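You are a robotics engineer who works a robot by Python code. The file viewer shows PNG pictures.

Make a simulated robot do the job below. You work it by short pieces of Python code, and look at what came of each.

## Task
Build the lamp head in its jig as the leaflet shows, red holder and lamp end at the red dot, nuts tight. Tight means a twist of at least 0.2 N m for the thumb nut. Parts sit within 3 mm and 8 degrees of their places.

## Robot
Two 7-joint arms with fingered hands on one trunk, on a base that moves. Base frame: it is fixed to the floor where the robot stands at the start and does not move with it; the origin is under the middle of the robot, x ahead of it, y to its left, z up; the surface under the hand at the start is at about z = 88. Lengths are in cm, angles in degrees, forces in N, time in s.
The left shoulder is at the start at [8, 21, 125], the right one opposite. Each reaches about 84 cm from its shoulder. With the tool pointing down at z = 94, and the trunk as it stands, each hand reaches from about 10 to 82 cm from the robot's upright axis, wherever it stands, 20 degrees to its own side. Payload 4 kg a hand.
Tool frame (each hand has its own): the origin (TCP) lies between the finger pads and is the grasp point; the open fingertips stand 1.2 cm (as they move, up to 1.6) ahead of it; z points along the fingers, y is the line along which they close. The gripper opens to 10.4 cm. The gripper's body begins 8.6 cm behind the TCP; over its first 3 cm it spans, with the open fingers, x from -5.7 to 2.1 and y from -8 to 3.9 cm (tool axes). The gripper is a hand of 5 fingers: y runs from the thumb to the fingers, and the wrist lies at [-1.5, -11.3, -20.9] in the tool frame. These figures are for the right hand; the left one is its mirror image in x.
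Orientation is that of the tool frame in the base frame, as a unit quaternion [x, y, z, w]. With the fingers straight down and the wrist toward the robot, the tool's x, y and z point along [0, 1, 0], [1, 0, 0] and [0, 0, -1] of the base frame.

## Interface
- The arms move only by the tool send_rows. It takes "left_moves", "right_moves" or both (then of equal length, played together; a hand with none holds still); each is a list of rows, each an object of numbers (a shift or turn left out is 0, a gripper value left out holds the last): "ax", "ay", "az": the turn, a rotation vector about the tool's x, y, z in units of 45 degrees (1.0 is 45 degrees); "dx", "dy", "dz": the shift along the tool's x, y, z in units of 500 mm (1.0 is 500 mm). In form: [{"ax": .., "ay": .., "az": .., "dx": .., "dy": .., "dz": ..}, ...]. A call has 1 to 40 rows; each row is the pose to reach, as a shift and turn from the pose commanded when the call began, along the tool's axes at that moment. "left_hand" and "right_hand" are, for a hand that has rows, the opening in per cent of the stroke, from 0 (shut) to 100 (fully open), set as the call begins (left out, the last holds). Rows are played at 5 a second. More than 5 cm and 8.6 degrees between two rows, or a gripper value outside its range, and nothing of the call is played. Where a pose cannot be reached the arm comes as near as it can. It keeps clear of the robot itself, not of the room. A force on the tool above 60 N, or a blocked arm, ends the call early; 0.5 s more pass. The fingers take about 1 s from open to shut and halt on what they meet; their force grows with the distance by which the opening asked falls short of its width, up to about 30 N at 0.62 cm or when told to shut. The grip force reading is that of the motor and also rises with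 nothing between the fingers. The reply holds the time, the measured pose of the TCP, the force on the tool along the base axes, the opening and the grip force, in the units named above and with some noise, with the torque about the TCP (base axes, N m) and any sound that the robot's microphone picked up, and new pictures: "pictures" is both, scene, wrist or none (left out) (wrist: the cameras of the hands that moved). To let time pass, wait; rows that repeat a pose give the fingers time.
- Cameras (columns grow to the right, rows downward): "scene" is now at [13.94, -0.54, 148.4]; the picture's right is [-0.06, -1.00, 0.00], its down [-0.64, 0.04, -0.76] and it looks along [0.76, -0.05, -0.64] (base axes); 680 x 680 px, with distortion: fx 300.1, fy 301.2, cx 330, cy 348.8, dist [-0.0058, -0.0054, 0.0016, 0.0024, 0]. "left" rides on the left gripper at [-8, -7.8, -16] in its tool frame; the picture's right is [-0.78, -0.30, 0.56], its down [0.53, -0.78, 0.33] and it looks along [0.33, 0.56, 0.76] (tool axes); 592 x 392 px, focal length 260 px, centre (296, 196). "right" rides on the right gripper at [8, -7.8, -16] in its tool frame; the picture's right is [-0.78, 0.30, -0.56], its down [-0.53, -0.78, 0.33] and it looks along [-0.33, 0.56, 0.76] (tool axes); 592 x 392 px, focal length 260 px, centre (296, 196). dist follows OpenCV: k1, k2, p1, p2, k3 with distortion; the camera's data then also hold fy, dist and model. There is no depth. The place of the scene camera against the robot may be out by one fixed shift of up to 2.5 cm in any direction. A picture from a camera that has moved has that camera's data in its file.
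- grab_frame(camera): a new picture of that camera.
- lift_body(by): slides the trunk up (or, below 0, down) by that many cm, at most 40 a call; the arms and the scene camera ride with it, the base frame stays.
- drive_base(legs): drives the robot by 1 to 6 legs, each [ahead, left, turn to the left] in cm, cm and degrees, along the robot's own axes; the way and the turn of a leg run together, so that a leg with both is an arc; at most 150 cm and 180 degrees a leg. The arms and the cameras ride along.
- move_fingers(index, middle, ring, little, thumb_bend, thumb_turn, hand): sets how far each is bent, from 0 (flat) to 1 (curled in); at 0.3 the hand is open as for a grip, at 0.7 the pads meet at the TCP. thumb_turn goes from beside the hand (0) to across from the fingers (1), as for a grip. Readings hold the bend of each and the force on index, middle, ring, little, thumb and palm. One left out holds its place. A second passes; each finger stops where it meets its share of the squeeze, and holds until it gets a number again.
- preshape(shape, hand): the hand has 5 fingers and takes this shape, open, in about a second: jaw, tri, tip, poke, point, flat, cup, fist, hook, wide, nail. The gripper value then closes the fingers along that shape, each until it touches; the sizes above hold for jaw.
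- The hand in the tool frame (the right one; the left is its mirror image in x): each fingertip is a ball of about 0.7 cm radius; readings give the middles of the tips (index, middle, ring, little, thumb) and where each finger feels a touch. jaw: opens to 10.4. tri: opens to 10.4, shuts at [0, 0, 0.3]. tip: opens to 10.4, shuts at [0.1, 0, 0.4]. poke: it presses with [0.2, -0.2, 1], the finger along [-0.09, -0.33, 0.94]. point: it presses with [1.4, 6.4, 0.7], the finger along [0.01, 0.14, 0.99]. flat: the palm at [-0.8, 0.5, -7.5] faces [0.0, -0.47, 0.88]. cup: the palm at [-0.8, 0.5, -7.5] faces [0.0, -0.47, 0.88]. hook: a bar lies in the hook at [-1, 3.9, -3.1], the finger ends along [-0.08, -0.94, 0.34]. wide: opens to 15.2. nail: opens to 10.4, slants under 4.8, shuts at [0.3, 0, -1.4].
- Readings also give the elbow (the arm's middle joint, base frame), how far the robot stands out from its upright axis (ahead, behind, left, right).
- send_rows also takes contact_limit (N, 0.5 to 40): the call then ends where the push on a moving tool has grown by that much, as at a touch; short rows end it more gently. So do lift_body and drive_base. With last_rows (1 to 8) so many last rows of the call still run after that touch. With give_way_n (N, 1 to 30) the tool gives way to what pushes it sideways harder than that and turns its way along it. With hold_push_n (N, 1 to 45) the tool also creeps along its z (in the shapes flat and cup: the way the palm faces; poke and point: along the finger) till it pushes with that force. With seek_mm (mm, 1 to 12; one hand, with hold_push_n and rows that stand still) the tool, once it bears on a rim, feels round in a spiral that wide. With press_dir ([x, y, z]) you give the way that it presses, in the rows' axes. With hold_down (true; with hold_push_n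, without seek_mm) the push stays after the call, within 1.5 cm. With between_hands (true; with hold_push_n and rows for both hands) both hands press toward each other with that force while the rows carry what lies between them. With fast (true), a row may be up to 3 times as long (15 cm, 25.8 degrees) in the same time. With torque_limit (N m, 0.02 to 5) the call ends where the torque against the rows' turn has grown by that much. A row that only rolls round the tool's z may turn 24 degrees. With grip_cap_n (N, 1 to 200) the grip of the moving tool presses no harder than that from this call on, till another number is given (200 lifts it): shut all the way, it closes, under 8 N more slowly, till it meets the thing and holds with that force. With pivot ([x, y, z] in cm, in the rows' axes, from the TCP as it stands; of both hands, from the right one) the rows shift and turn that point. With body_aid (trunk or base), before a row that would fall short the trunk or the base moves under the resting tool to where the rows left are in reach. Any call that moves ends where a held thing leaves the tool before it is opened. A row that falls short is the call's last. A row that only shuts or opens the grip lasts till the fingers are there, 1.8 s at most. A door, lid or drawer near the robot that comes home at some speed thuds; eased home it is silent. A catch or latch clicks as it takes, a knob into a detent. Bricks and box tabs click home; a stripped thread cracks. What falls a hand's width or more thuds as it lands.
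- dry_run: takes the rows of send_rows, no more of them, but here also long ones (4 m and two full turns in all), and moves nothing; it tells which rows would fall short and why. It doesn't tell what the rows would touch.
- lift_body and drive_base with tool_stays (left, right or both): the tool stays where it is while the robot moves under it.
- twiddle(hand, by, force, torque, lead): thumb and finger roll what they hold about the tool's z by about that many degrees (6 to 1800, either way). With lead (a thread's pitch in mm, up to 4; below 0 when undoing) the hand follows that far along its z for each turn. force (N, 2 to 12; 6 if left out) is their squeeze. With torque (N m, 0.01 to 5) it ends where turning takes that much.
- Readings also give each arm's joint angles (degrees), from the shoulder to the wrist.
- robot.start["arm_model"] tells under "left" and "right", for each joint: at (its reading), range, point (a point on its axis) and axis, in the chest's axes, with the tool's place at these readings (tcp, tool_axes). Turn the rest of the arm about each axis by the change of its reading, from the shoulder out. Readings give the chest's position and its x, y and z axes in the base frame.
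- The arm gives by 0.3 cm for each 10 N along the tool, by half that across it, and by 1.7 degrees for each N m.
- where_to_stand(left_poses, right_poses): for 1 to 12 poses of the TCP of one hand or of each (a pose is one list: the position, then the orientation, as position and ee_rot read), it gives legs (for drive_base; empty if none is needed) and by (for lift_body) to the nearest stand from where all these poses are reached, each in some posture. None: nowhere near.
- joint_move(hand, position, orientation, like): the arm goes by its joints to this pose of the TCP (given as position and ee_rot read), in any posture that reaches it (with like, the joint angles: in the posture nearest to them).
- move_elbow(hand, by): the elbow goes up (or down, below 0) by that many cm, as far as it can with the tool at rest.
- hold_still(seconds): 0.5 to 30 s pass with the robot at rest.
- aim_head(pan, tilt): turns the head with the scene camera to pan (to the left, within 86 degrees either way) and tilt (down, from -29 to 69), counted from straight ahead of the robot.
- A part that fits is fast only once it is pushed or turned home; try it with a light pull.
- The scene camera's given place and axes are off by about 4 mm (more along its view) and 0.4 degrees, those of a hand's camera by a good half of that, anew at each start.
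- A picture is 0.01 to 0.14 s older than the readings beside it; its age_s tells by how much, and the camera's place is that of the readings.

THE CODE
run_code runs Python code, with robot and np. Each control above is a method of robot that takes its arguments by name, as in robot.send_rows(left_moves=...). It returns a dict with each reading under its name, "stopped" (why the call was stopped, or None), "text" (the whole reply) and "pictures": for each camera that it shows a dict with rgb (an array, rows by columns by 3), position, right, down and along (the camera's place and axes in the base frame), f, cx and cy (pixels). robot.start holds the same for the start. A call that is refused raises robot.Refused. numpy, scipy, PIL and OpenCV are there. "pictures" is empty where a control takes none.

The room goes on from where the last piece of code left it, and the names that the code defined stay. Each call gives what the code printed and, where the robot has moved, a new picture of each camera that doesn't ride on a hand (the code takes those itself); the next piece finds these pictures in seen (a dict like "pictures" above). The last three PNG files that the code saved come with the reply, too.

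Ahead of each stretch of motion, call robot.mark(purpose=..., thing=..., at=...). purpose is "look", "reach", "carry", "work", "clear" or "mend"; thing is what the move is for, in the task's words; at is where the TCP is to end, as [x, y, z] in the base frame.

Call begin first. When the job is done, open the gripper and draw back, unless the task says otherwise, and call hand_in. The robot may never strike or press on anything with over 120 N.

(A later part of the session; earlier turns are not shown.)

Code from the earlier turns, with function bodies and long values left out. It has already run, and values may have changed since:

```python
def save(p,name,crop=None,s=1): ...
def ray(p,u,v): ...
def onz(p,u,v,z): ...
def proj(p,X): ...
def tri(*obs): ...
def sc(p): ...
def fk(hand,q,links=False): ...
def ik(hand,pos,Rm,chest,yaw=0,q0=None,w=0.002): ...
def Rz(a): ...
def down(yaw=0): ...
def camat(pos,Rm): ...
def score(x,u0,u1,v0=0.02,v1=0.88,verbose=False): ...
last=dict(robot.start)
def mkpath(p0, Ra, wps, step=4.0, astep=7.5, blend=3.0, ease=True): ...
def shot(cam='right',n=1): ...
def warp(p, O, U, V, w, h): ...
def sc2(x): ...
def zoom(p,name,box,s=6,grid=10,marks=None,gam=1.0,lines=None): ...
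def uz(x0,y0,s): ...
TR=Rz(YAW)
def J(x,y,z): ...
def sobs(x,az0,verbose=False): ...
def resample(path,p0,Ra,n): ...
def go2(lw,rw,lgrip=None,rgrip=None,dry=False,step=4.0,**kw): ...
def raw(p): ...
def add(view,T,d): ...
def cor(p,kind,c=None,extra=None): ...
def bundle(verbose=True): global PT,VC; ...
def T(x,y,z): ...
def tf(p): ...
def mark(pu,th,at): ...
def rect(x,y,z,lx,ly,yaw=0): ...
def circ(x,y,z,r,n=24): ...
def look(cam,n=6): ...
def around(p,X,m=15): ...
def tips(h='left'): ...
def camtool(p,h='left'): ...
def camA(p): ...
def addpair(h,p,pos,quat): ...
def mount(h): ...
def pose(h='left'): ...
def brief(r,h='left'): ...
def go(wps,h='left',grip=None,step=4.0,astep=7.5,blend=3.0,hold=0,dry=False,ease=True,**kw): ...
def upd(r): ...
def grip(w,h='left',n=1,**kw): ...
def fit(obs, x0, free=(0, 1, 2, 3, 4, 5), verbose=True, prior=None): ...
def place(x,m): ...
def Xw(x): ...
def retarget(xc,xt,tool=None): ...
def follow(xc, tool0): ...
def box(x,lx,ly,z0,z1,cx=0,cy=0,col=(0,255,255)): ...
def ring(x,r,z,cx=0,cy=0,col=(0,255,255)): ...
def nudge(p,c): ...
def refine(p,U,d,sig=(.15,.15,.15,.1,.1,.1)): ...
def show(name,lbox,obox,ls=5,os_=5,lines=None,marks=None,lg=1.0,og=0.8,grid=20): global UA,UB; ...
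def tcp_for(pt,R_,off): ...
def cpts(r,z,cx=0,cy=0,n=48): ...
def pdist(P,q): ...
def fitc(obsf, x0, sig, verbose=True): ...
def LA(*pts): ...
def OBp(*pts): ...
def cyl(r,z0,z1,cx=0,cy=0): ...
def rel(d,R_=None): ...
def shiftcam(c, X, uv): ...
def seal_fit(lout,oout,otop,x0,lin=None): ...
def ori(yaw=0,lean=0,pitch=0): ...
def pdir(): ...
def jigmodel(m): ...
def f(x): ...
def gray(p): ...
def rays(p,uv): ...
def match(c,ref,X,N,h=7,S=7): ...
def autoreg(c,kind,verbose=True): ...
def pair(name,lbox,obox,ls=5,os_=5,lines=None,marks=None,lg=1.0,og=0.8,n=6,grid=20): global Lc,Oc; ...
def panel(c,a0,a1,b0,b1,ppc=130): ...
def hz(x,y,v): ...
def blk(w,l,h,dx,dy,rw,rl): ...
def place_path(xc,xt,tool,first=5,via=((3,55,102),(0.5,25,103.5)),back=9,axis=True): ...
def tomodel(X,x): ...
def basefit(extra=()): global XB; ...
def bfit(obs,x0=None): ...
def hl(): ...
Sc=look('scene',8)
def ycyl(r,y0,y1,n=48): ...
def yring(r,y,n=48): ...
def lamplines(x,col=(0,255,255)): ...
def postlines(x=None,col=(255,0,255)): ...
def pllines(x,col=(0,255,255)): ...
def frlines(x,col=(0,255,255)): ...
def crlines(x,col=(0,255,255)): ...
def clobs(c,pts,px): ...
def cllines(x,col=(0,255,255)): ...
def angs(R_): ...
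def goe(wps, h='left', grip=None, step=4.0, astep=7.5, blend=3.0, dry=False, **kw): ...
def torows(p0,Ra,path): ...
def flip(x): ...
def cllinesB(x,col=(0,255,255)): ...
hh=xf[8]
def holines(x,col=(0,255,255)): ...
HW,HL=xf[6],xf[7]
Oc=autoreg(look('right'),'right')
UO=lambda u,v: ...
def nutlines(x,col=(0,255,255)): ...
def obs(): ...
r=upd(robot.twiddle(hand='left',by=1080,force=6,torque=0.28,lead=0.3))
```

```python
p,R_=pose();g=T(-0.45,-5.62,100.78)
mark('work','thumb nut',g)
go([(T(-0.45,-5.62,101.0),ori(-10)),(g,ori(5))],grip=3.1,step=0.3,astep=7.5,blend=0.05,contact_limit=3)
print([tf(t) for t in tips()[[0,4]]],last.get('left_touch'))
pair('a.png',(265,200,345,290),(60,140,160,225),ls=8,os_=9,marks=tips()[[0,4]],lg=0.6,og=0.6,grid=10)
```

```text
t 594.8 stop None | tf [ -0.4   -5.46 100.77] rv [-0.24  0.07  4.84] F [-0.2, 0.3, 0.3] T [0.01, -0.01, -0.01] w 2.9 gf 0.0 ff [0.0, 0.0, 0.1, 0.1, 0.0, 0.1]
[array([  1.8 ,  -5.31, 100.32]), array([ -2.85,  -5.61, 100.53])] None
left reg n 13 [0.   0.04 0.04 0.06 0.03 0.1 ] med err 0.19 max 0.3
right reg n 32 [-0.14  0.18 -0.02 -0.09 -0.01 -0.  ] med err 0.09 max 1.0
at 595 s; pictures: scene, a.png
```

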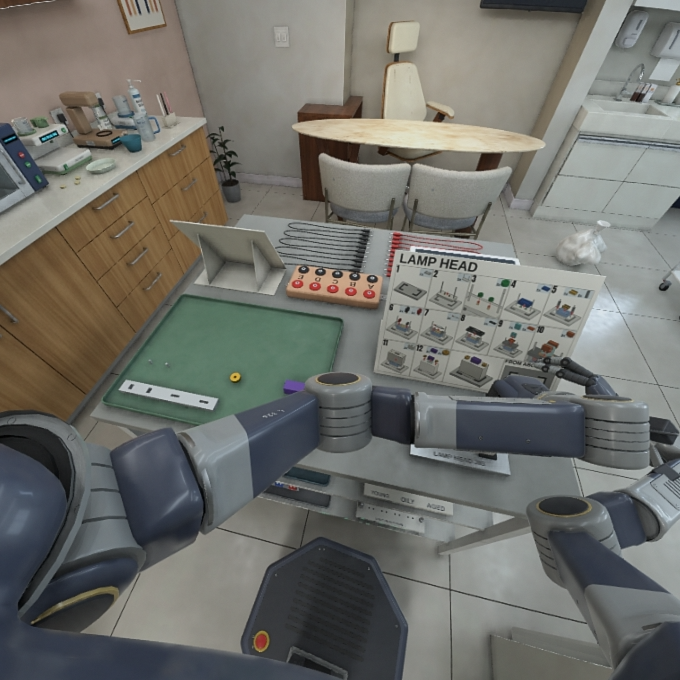

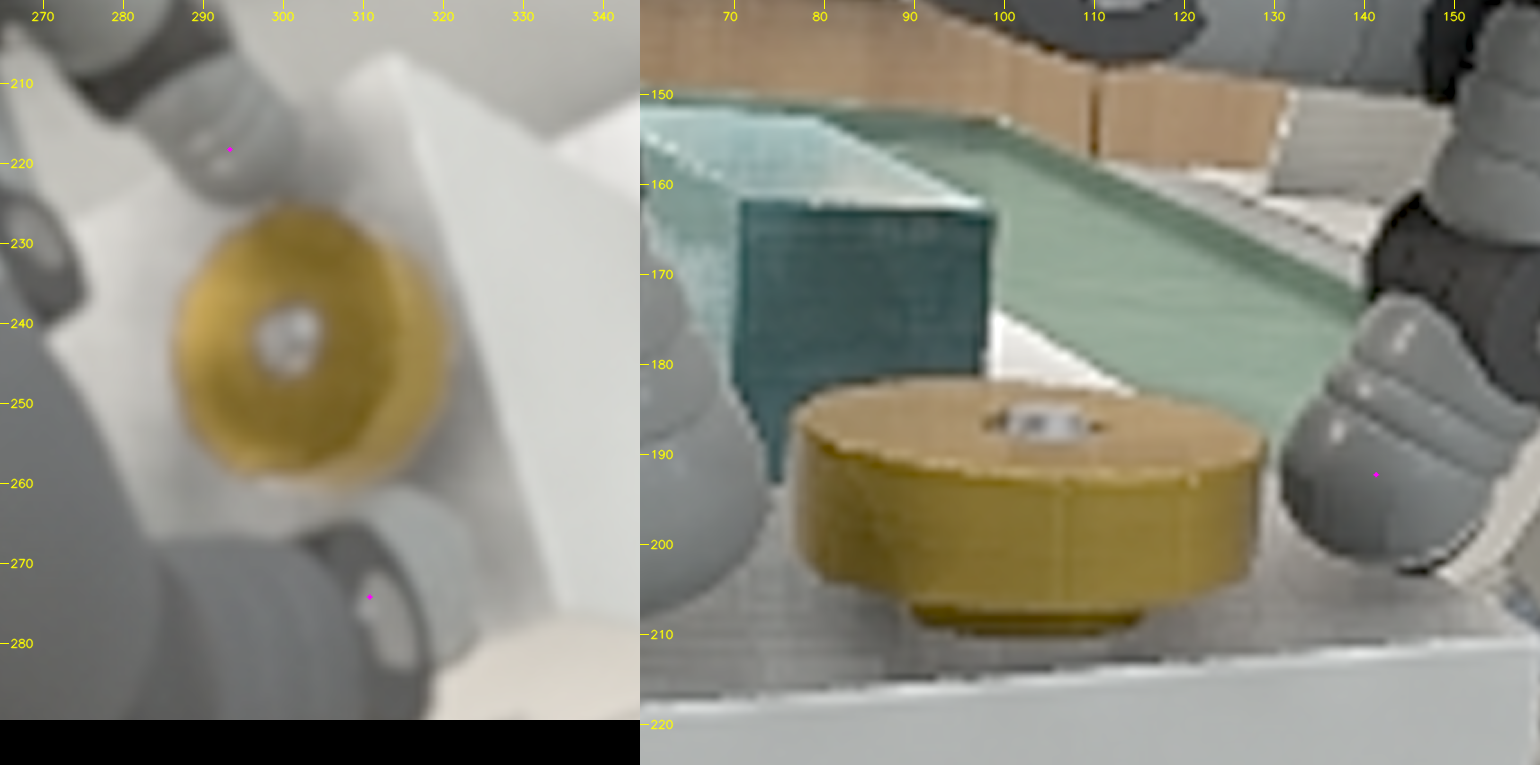

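```python
go([rel([-0.02,-0.08,-0.08])],grip=0,hold=4,grip_cap_n=24)
print(last['left_fingertips'],last.get('left_touch'),last.get('left_mean force'))
pair('a.png',(265,200,345,290),(60,140,160,225),ls=8,os_=9,marks=tips()[[0,4]],lg=0.6,og=0.6,grid=10)
```

```text
t 596.3 stop None | tf [ -0.43  -5.81 100.66] rv [-0.32  0.05  4.5 ] F [1.0, -5.8, 0.3] T [-0.03, -0.04, -0.01] w 2.07 gf 24.0 ff [21.1, 0.0, 0.0, 0.0, 20.1, 0.0]
[[-0.11, 1.46, 0.35], [0.81, -0.39, -5.5], [2.53, -0.71, -6.21], [3.67, -0.79, -6.76], [0.0, -1.67, 0.22]] [[0.02, 1.24, 0.3], None, None, None, [0.11, -1.16, 0.3]] [-0.2, -1.9, 0.53]
left reg n 14 [-0.06 -0.05  0.    0.05  0.02  0.09] med err 0.23 max 0.4
right reg n 32 [-0.14  0.19 -0.03 -0.09 -0.01  0.01] med err 0.08 max 0.8
at 596 s; pictures: scene, a.png
```

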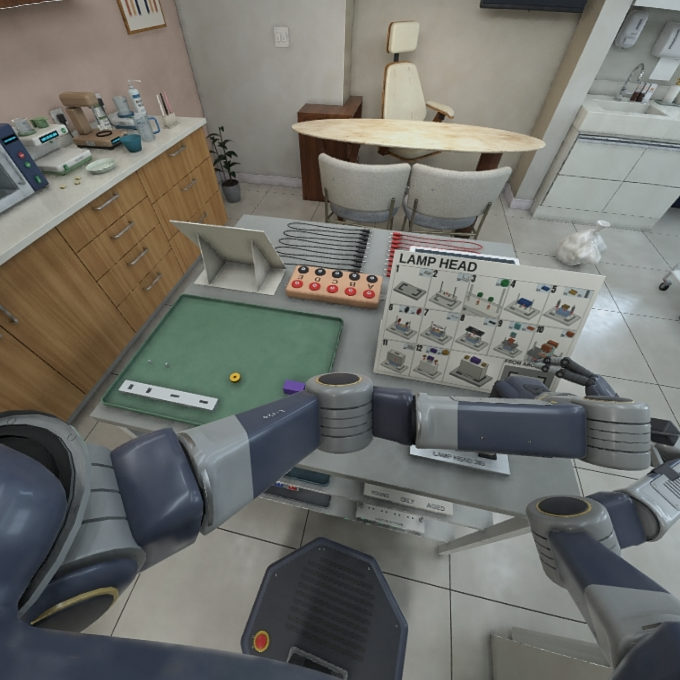

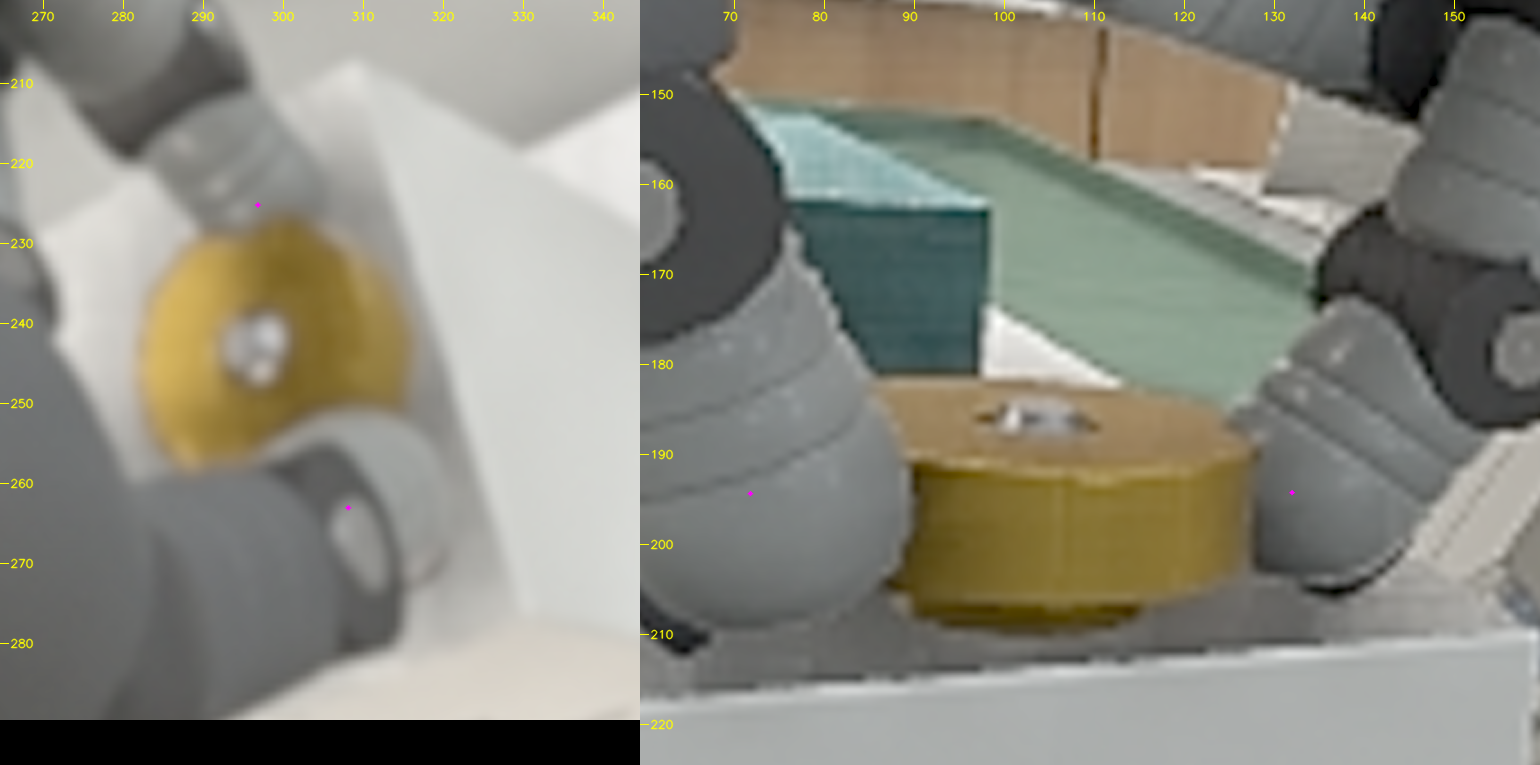

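```python
def wturn(deg,shift,step=2.0,**kw):
    p,R_=pose();n=int(round(abs(deg)/step));path=[]
    for i in range(1,n+1):
        path.append((p+TR@np.array(shift)*min(1,i/2),Rz(-deg*i/n)@R_))
    r=upd(robot.send_rows(left_moves=torows(p,R_,path),**kw));brief(r);print(last['left_fingertips'],last.get('left_touch'));return r
r=wturn(60,[0,0.13,0],torque_limit=0.27)
pair('a.png',(265,200,345,290),(60,140,160,225),ls=8,os_=9,marks=tips()[[0,4]],lg=0.6,og=0.6,grid=10)
```

```text
t 604.2 stop None | tf [ -0.67  -5.97 100.77] rv [ -0.66   0.25 -55.17] F [-3.5, -7.3, 0.9] T [-0.1, 0.07, 0.09] w 1.09 gf 23.8 ff [32.6, 0.0, 0.1, 0.1, 18.0, 0.1]
[[-0.25, 0.75, 0.21], [0.76, -0.16, -5.89], [2.5, -0.36, -6.52], [3.62, -0.57, -7.11], [-0.37, -0.44, 0.0]] [[-0.2, 0.9, 0.84], None, None, None, [0.1, -0.85, 0.51]]
left reg n 14 [-0.04  0.04  0.18  0.09  0.09  0.12] med err 0.18 max 2.2
right reg n 32 [-0.12  0.17 -0.01 -0.12 -0.05 -0.09] med err 0.08 max 0.3
at 604 s; pictures: scene, a.png
```

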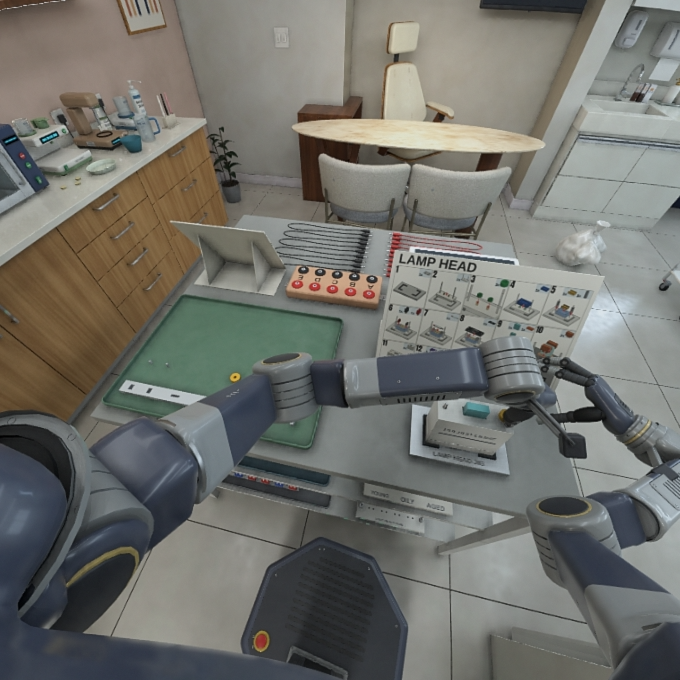

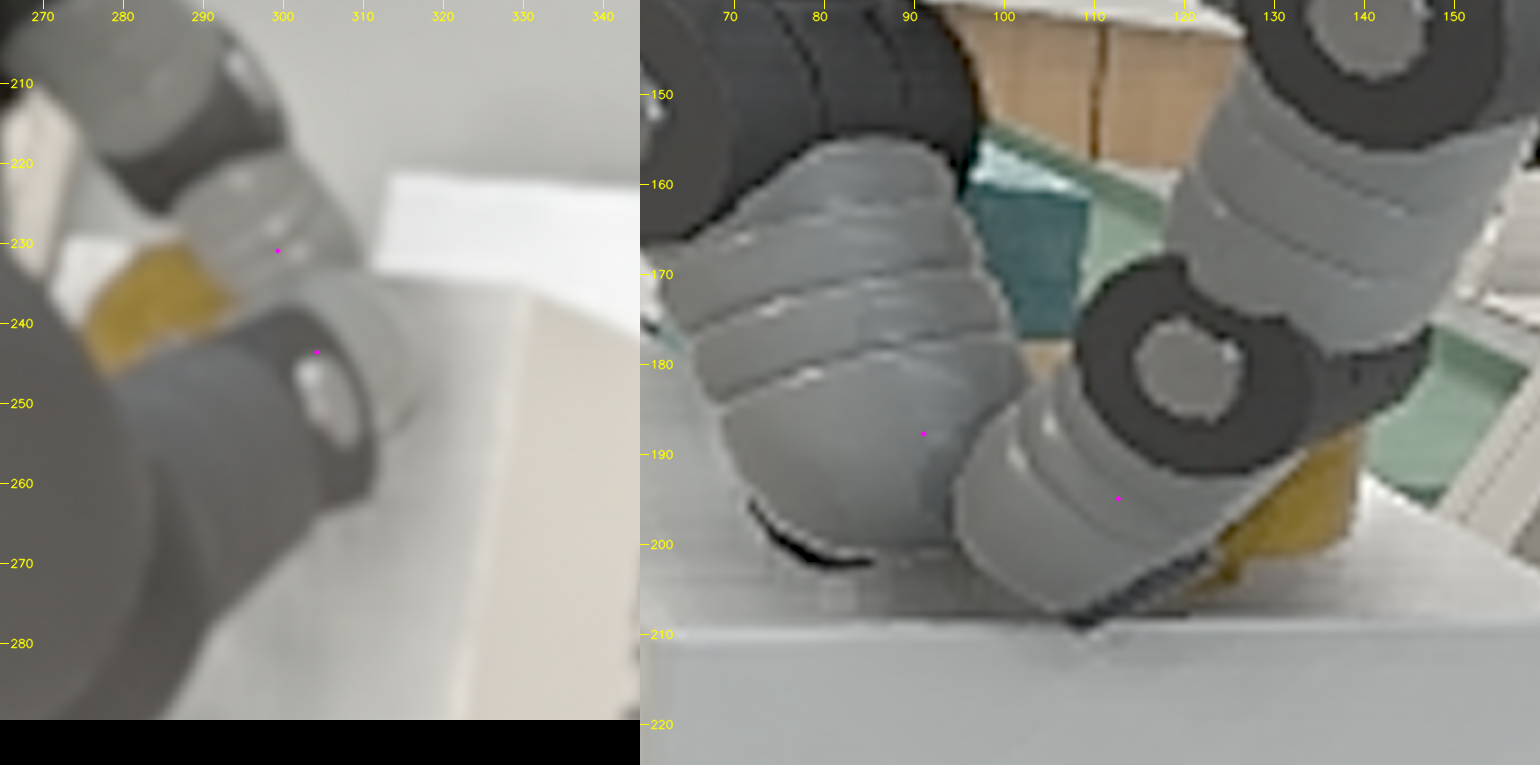

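```python
hx=np.array([-0.42,-0.08,99.45,0,0,0.15])
show('a.png',(200,130,450,340),(0,130,200,392),ls=3.6,os_=3.5,lines=holines(hx),lg=1.0,og=0.8,grid=20)
Sc=look('scene',6);zoom(Sc,'b.png',(400,370,540,490),7,10)
```

```text
Traceback (most recent call last):
  File "code208", line 2, in <module>
    show('a.png',(200,130,450,340),(0,130,200,392),ls=3.6,os_=3.5,lines=holines(hx),lg=1.0,og=0.8,grid=20)
                                                                        ~~~~~~~^^^^
  File "code181", line 13, in holines
    return box(x,2*xf[6],2*xf[7],-hh,0,col=col)+ring(x,.4,0,0,5.5,col)+ring(x,.4,0,0,-5.5,col)+box(x,1.74,4.12,0,0,col=col)[:1]
                   ~~^^^
IndexError: index 6 is out of bounds for axis 0 with size 6
at 604 s; pictures: none, as the robot has not moved
```

```python
def holines(x,col=(0,255,255)):
    return box(x,2*HW,2*HL,-hh,0,col=col)+ring(x,.4,0,0,5.5,col)+ring(x,.4,0,0,-5.5,col)+box(x,1.74,4.12,0,0,col=col)[:1]
show('a.png',(200,130,450,340),(0,130,200,392),ls=3.6,os_=3.5,lines=holines(hx),lg=1.0,og=0.8,grid=20)
Sc=look('scene',6);zoom(Sc,'b.png',(400,370,540,490),7,10)
```

```text
at 604 s; pictures: a.png, b.png
```

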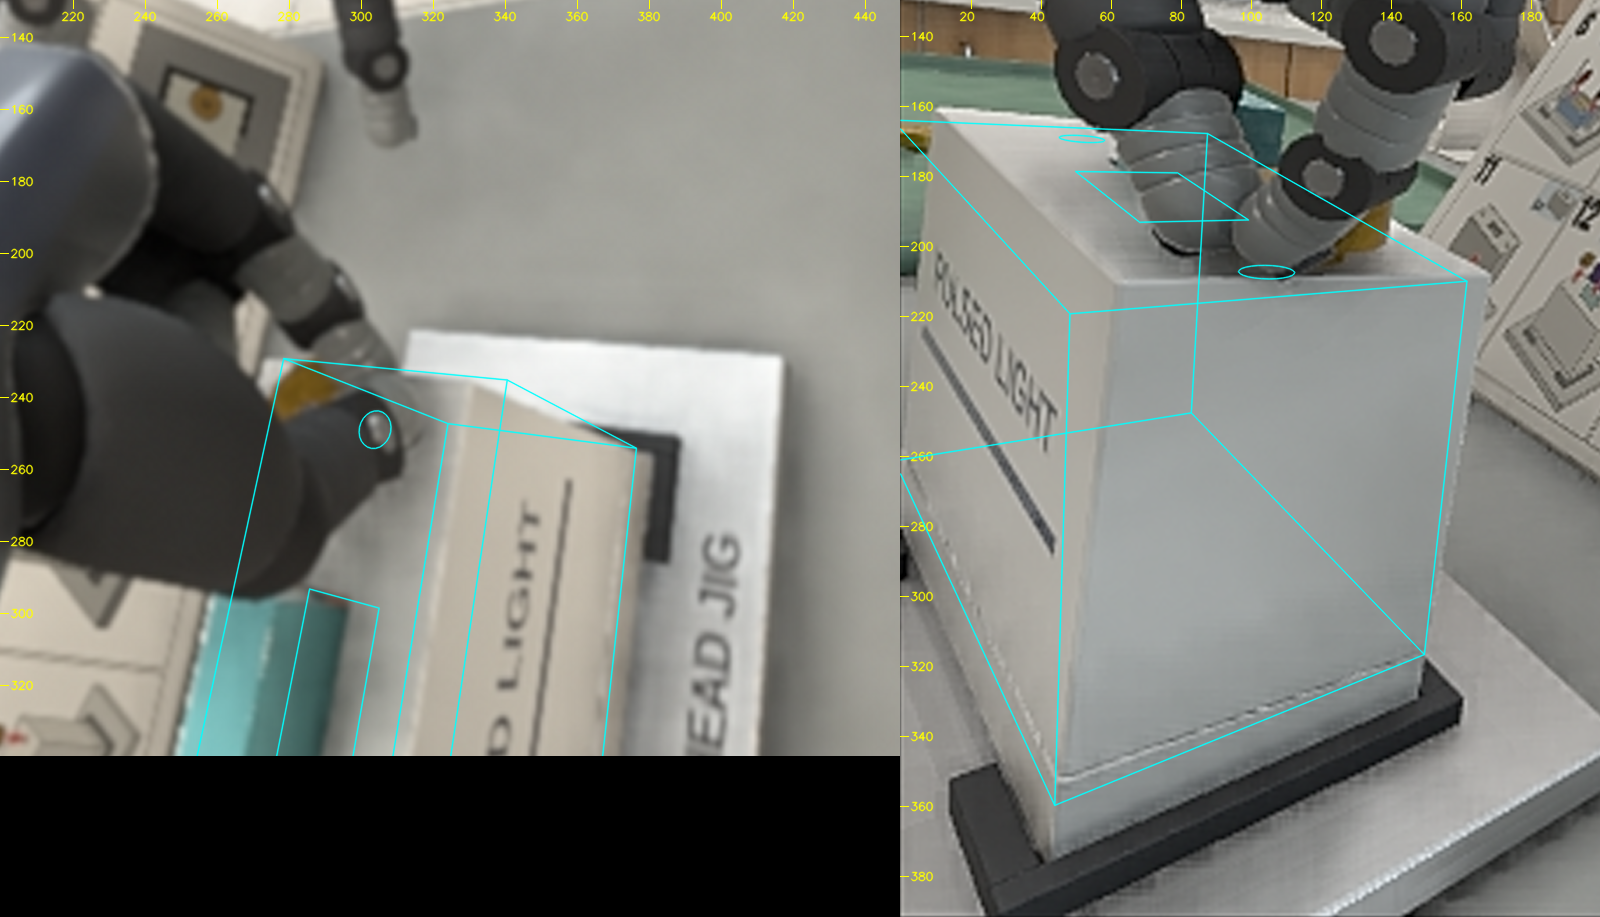

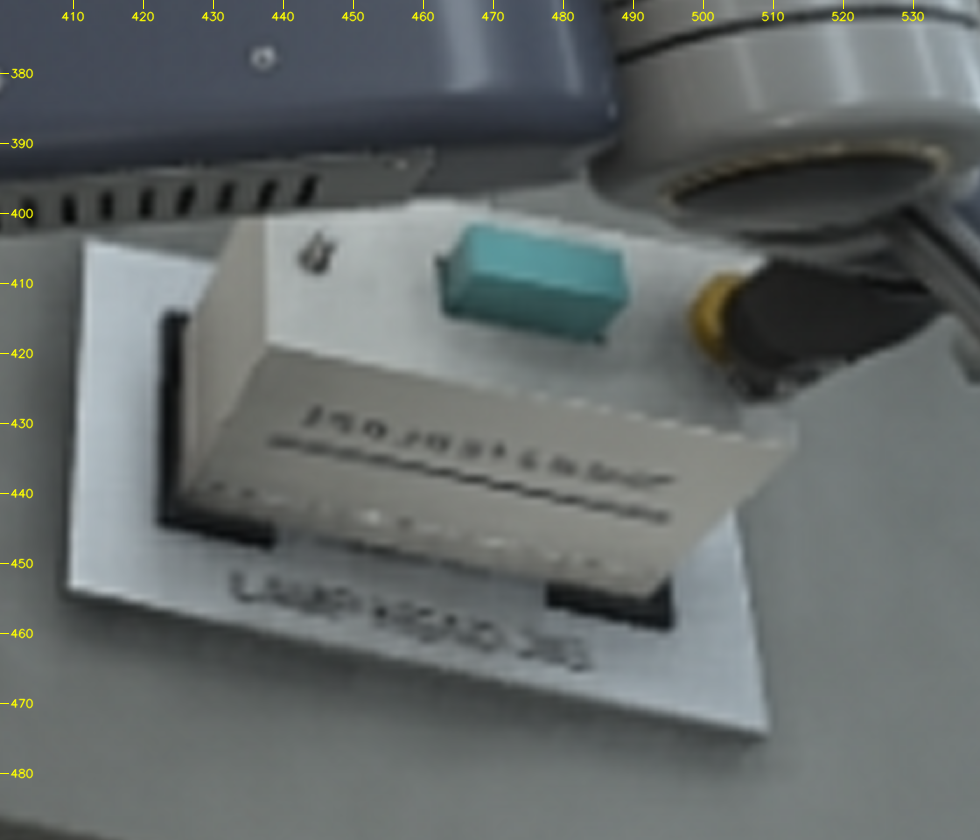

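```python
p,R_=pose();mark('mend','thumb nut',p)
for w_ in(0.8,1.4,1.9,2.5):
    r=upd(robot.send_rows(left_moves=[dict(dx=0.0)],left_hand=w_/10.4*100));brief(r)
pair('a.png',(200,130,450,340),(0,130,200,392),ls=3.6,os_=3.5,lines=lambda:holines(hx),lg=1.0,og=0.8,grid=20)
print(last['left_fingertips'],last.get('left_touch'))
```

```text
t 606.1 stop None | tf [ -1.3   -6.2  100.51] rv [ -0.88   0.73 -55.33] F [-4.2, -3.8, -1.5] T [0.01, 0.05, -0.02] w 1.29 gf 22.4 ff [4.0, 0.1, 0.0, 0.0, 2.3, 0.1]
t 608.5 stop None | tf [ -1.61  -6.22 100.75] rv [ -1.03   0.99 -55.47] F [-1.0, -0.4, 1.1] T [0.06, 0.05, 0.01] w 1.39 gf 0.1 ff [0.5, 0.0, 0.1, 0.0, 1.6, 0.0]
t 609.2 stop None | tf [ -1.57  -6.18 100.72] rv [ -1.     0.97 -55.47] F [0.2, -0.9, 1.1] T [0.0, 0.02, 0.03] w 2.13 gf 0.2 ff [0.1, 0.0, 0.0, 0.1, 1.4, 0.1]
t 610.1 stop None | tf [ -1.61  -6.19 100.73] rv [ -1.01   1.   -55.49] F [-0.6, -0.5, 0.6] T [0.02, 0.05, -0.02] w 2.67 gf 0.0 ff [0.0, 0.0, 0.1, 0.1, 1.2, 0.0]
left reg n 13 [ 0.    0.01  0.27 -0.02  0.06  0.23] med err 0.22 max 3.0
right reg n 32 [-0.02  0.18  0.07 -0.08 -0.    0.01] med err 0.09 max 0.5
[[0.04, 1.93, 0.38], [0.9, -0.41, -4.75], [2.53, -0.72, -5.56], [3.58, -0.78, -6.17], [-0.01, -2.39, 0.29]] [None, None, None, None, [-0.24, -2.61, 1.17]]
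at 610 s; pictures: scene, a.png
```

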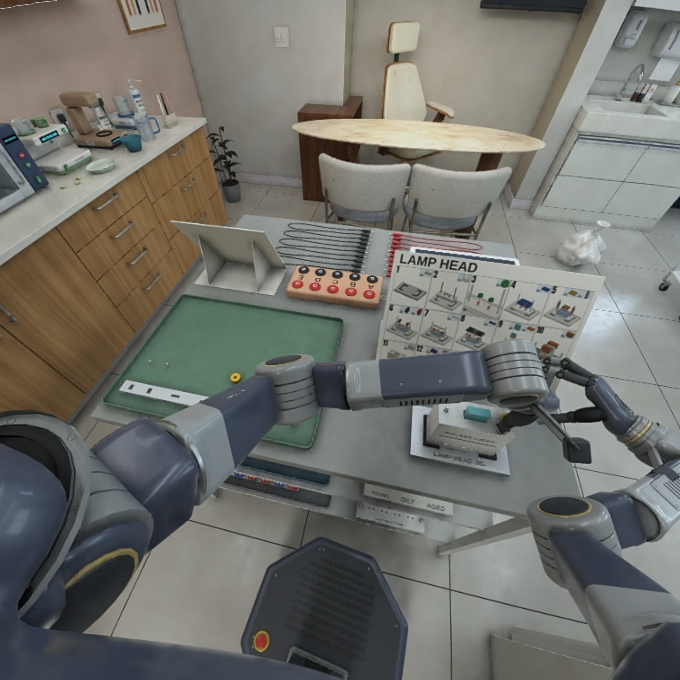

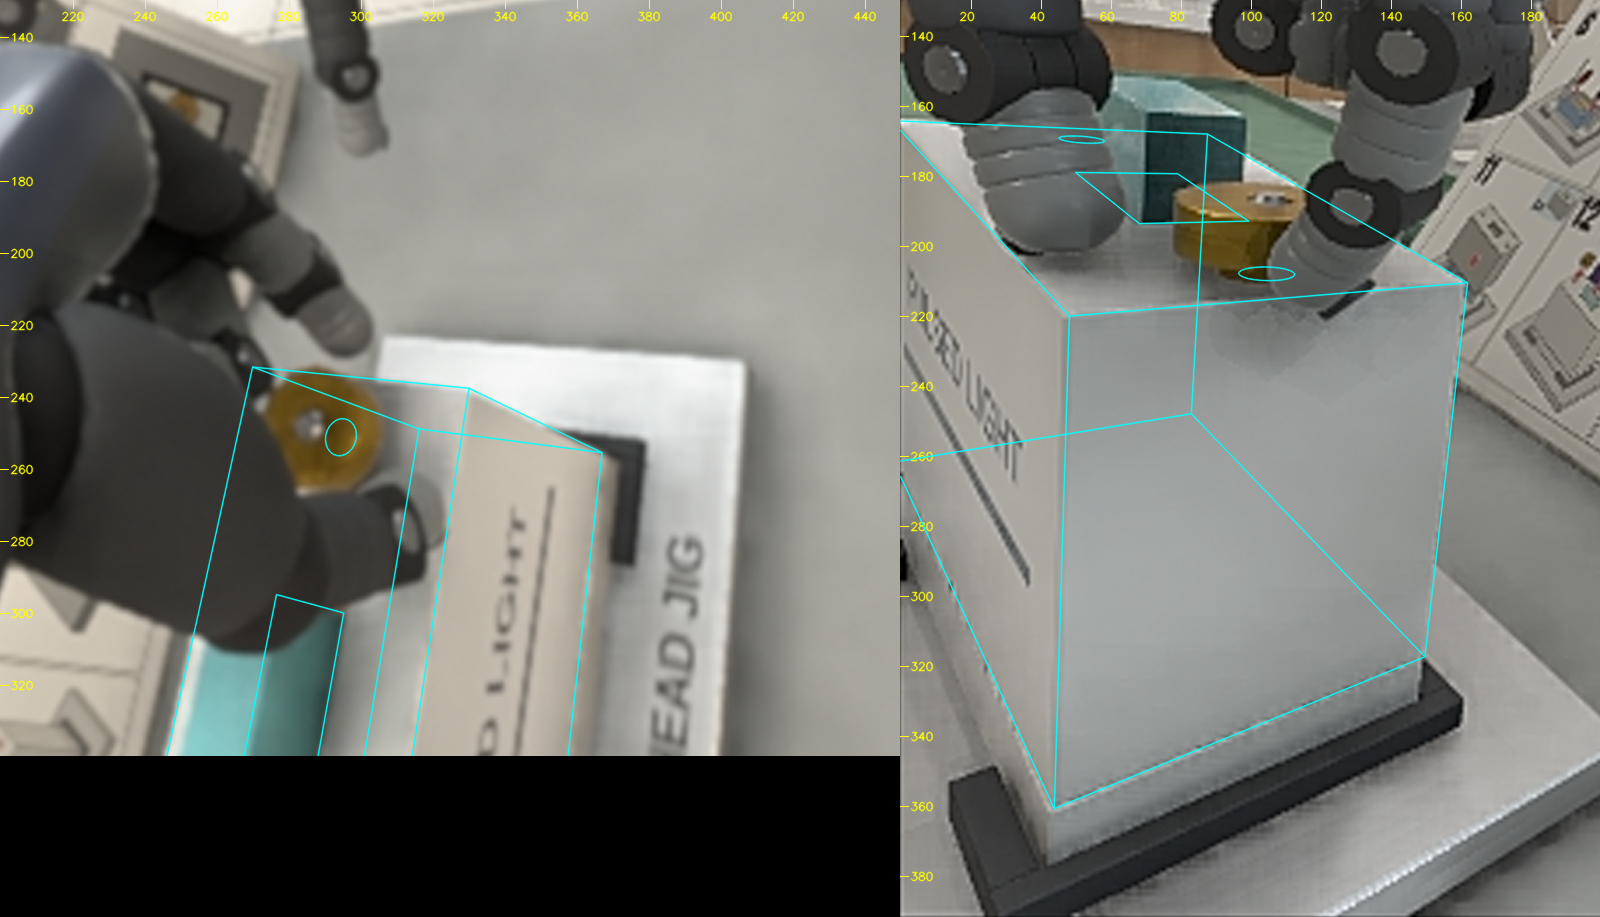

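```python
p,R_=pose();g=T(-0.47,-5.62,100.78)
mark('mend','thumb nut',g)
go([(p+[0,0,1.7],R_),(T(-0.47,-5.62,102.7),ori(10))],step=1.0,blend=0.6,grip=3.2)
r=upd(robot.preshape(shape='tri',hand='left'));brief(r)
go([(T(-0.47,-5.62,102.2),ori(10)),(g,ori(10))],grip=3.5,step=0.45,contact_limit=3)
print(last['left_fingertips'],[tf(t) for t in tips()[[0,1,4]]],last.get('left_touch'))
pair('a.png',(265,200,345,290),(40,140,170,225),ls=8,os_=7,marks=tips()[[0,1,4]],lines=lambda:nutlines(np.array([-0.47,-5.62,100.78,0,0,0])),lg=0.6,og=0.6,grid=10)
```

```text
t 612.9 stop None | tf [  0.76  -4.9  102.65] rv [-0.05 -0.86 10.67] F [0.4, -0.2, 0.7] T [0.01, 0.02, -0.02] w 3.24 gf 0.0 ff [0.1, 0.1, 0.1, 0.1, 0.0, 0.1]
t 613.8 stop None | tf [  0.76  -4.89 102.66] rv [ 0.01 -0.87 10.53] F [0.3, -0.2, -0.1] T [0.04, 0.06, -0.01] w 10.23 gf 0.0 ff [0.0, 0.0, 0.0, 0.0, 0.0, 0.0]
t 615.9 stop None | tf [ -0.41  -5.86 100.78] rv [ 0.04 -0.36  9.99] F [0.0, 0.6, -0.6] T [-0.01, -0.04, 0.01] w 3.57 gf 0.0 ff [0.0, 0.0, 0.1, 0.0, 0.1, 0.0]
[[-0.87, 2.43, 0.43], [0.89, 2.55, 0.48], [2.56, -0.69, -5.53], [3.58, -0.78, -6.17], [-0.05, -2.62, 0.32]] [array([  2.13,  -6.29, 100.37]), array([  1.95,  -4.54, 100.32]), array([ -2.98,  -6.36, 100.45])] None
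left reg n 13 [-0.05 -0.05  0.09 -0.11  0.14  0.15] med err 0.2 max 1.0
right reg n 32 [-0.02  0.18  0.07 -0.08  0.    0.01] med err 0.08 max 0.4
at 616 s; pictures: scene, a.png
```

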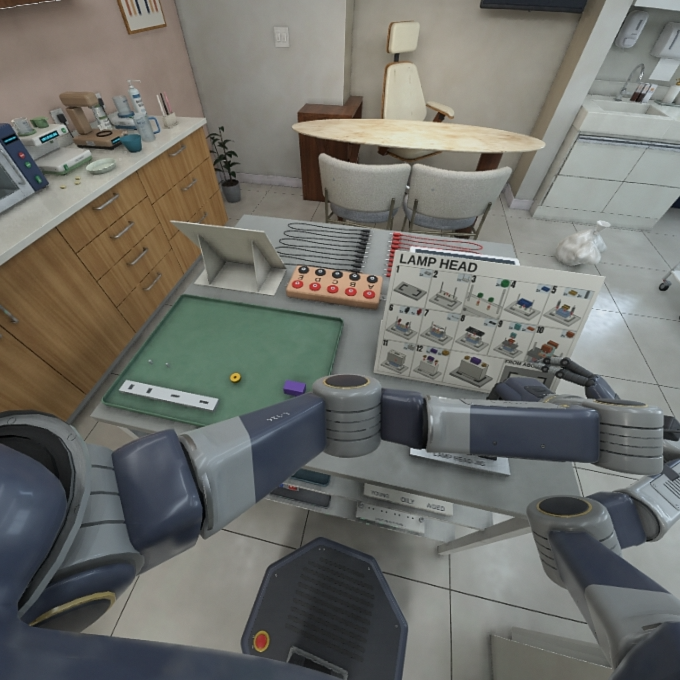

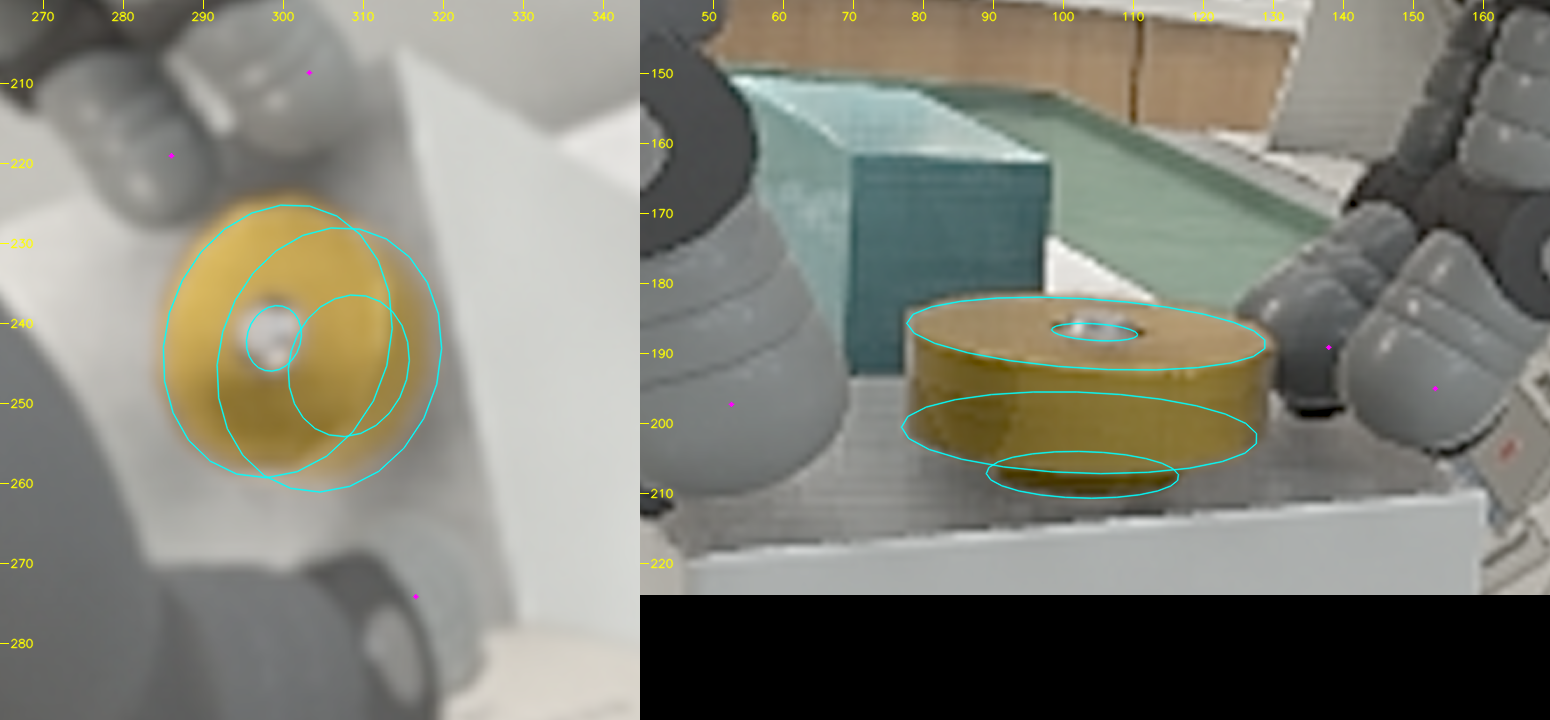

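```python
go([rel([0.0,0.2,-0.05])],step=0.1,ease=False)
grip(0,n=4,grip_cap_n=20);print(last.get('left_mean force'))
pair('a.png',(265,200,345,290),(40,140,170,225),ls=8,os_=7,marks=tips()[[0,1,4]],lines=lambda:nutlines(np.array([-0.43,-5.58,100.8,0,0,0])),lg=0.6,og=0.6,grid=10)
```

```text
t 616.7 stop None | tf [ -0.51  -5.38 100.78] rv [ 0.08 -0.35  9.98] F [-0.1, 0.9, 0.2] T [0.01, 0.0, 0.01] w 3.6 gf 0.0 ff [0.0, 0.0, 0.0, 0.0, 0.0, 0.1]
t 618.6 stop None | tf [ -0.51  -5.39 100.75] rv [ 0.11 -0.33  9.93] F [0.2, 0.7, 0.2] T [-0.02, 0.01, -0.03] w 1.7 gf 13.8 ff [7.3, 7.7, 0.0, 0.0, 13.3, 0.1]
   tips [[-0.91, 1.58, 0.37], [0.94, 1.52, 0.41], [2.56, -0.74, -6.35], [3.6, -0.67, -6.85], [-0.03, -1.62, 0.36]] 
   touch [[-0.62, 1.24, 0.34], [0.65, 1.18, 0.44], None, None, [-0.03, -1.05, 0.3]]
[0.21, 0.25, 0.04]
left reg n 13 [-0.02  0.01  0.01  0.08 -0.02  0.07] med err 0.22 max 0.5
right reg n 32 [-0.02  0.18  0.07 -0.08 -0.    0.  ] med err 0.08 max 0.3
at 619 s; pictures: scene, a.png
```

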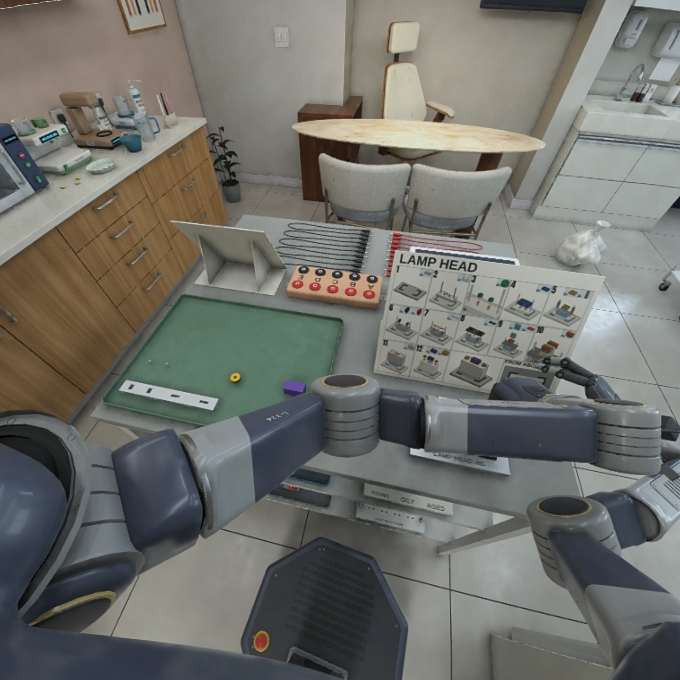

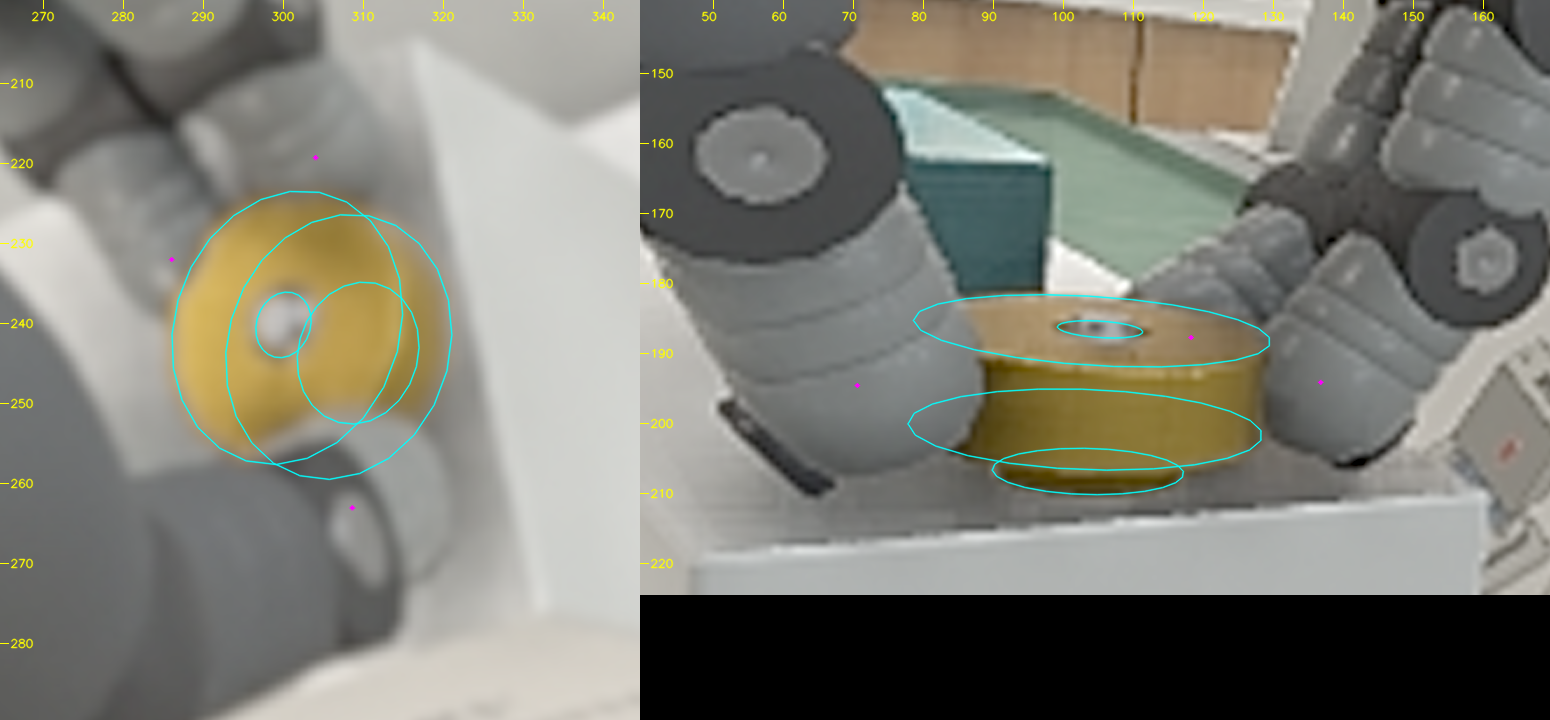

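```python
mark('work','thumb nut',pose()[0])
r=wturn(20,[0,0,0],torque_limit=0.26,contact_limit=5)
pair('a.png',(265,200,345,290),(40,140,170,225),ls=8,os_=7,marks=tips()[[0,1,4]],lg=0.6,og=0.6,grid=10)
```

```text
t 622.5 stop None | tf [ -0.59  -5.55 100.95] rv [ 0.27 -0.43 -9.46] F [-0.8, 0.8, 0.5] T [-0.03, -0.01, 0.23] w 1.55 gf 20.3 ff [8.5, 15.8, 0.0, 0.0, 20.6, 0.0]
[[-0.91, 1.58, 0.37], [1.07, 1.4, 0.36], [2.48, -0.32, -6.59], [3.7, -0.51, -7.0], [-0.24, -1.5, 0.31]] [[-0.55, 1.15, 0.37], [0.61, 1.22, 0.4], None, None, [-0.15, -1.14, 0.35]]
left reg n 17 [-0.1   0.05  0.19  0.03  0.12  0.29] med err 0.16 max 0.6
right reg n 32 [-0.01  0.19  0.07 -0.09 -0.    0.01] med err 0.1 max 0.8
at 623 s; pictures: scene, a.png
```

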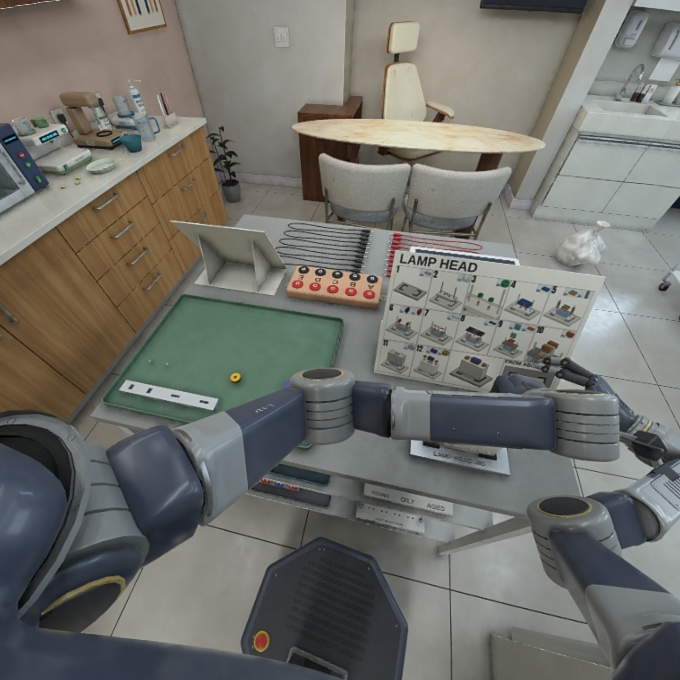

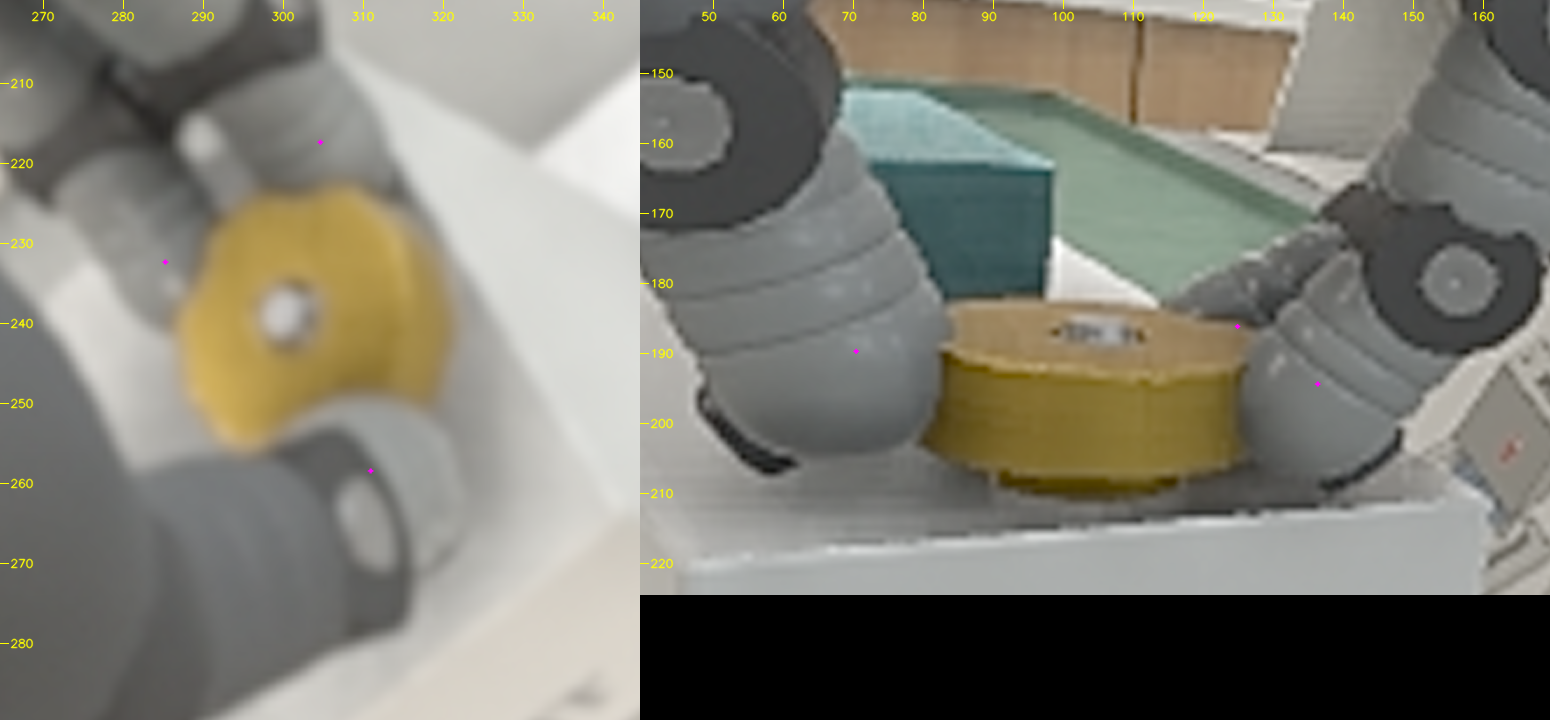

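```python
r=wturn(12,[0,0,0],step=1.5,torque_limit=0.08,contact_limit=5)
pair('a.png',(265,200,345,290),(40,140,170,225),ls=8,os_=7,marks=tips()[[0,1,4]],lg=0.6,og=0.6,grid=10)
```

```text
t 624.5 stop None | tf [ -0.51  -5.5  100.81] rv [  0.17  -0.31 -21.64] F [-0.4, 1.8, 1.2] T [0.01, -0.06, 0.29] w 1.61 gf 19.8 ff [9.0, 16.6, 0.0, 0.0, 21.1, 0.0]
[[-0.91, 1.58, 0.37], [1.07, 1.4, 0.36], [2.48, -0.32, -6.59], [3.7, -0.51, -7.0], [-0.05, -1.6, 0.19]] [[-0.65, 1.29, 0.39], [0.63, 1.25, 0.42], None, None, [0.06, -1.13, 0.33]]
left reg n 17 [-0.05  0.06  0.15  0.03  0.09  0.14] med err 0.11 max 0.8
right reg n 31 [-0.04  0.17  0.07 -0.08 -0.03  0.  ] med err 0.09 max 2.2
at 624 s; pictures: scene, a.png
```

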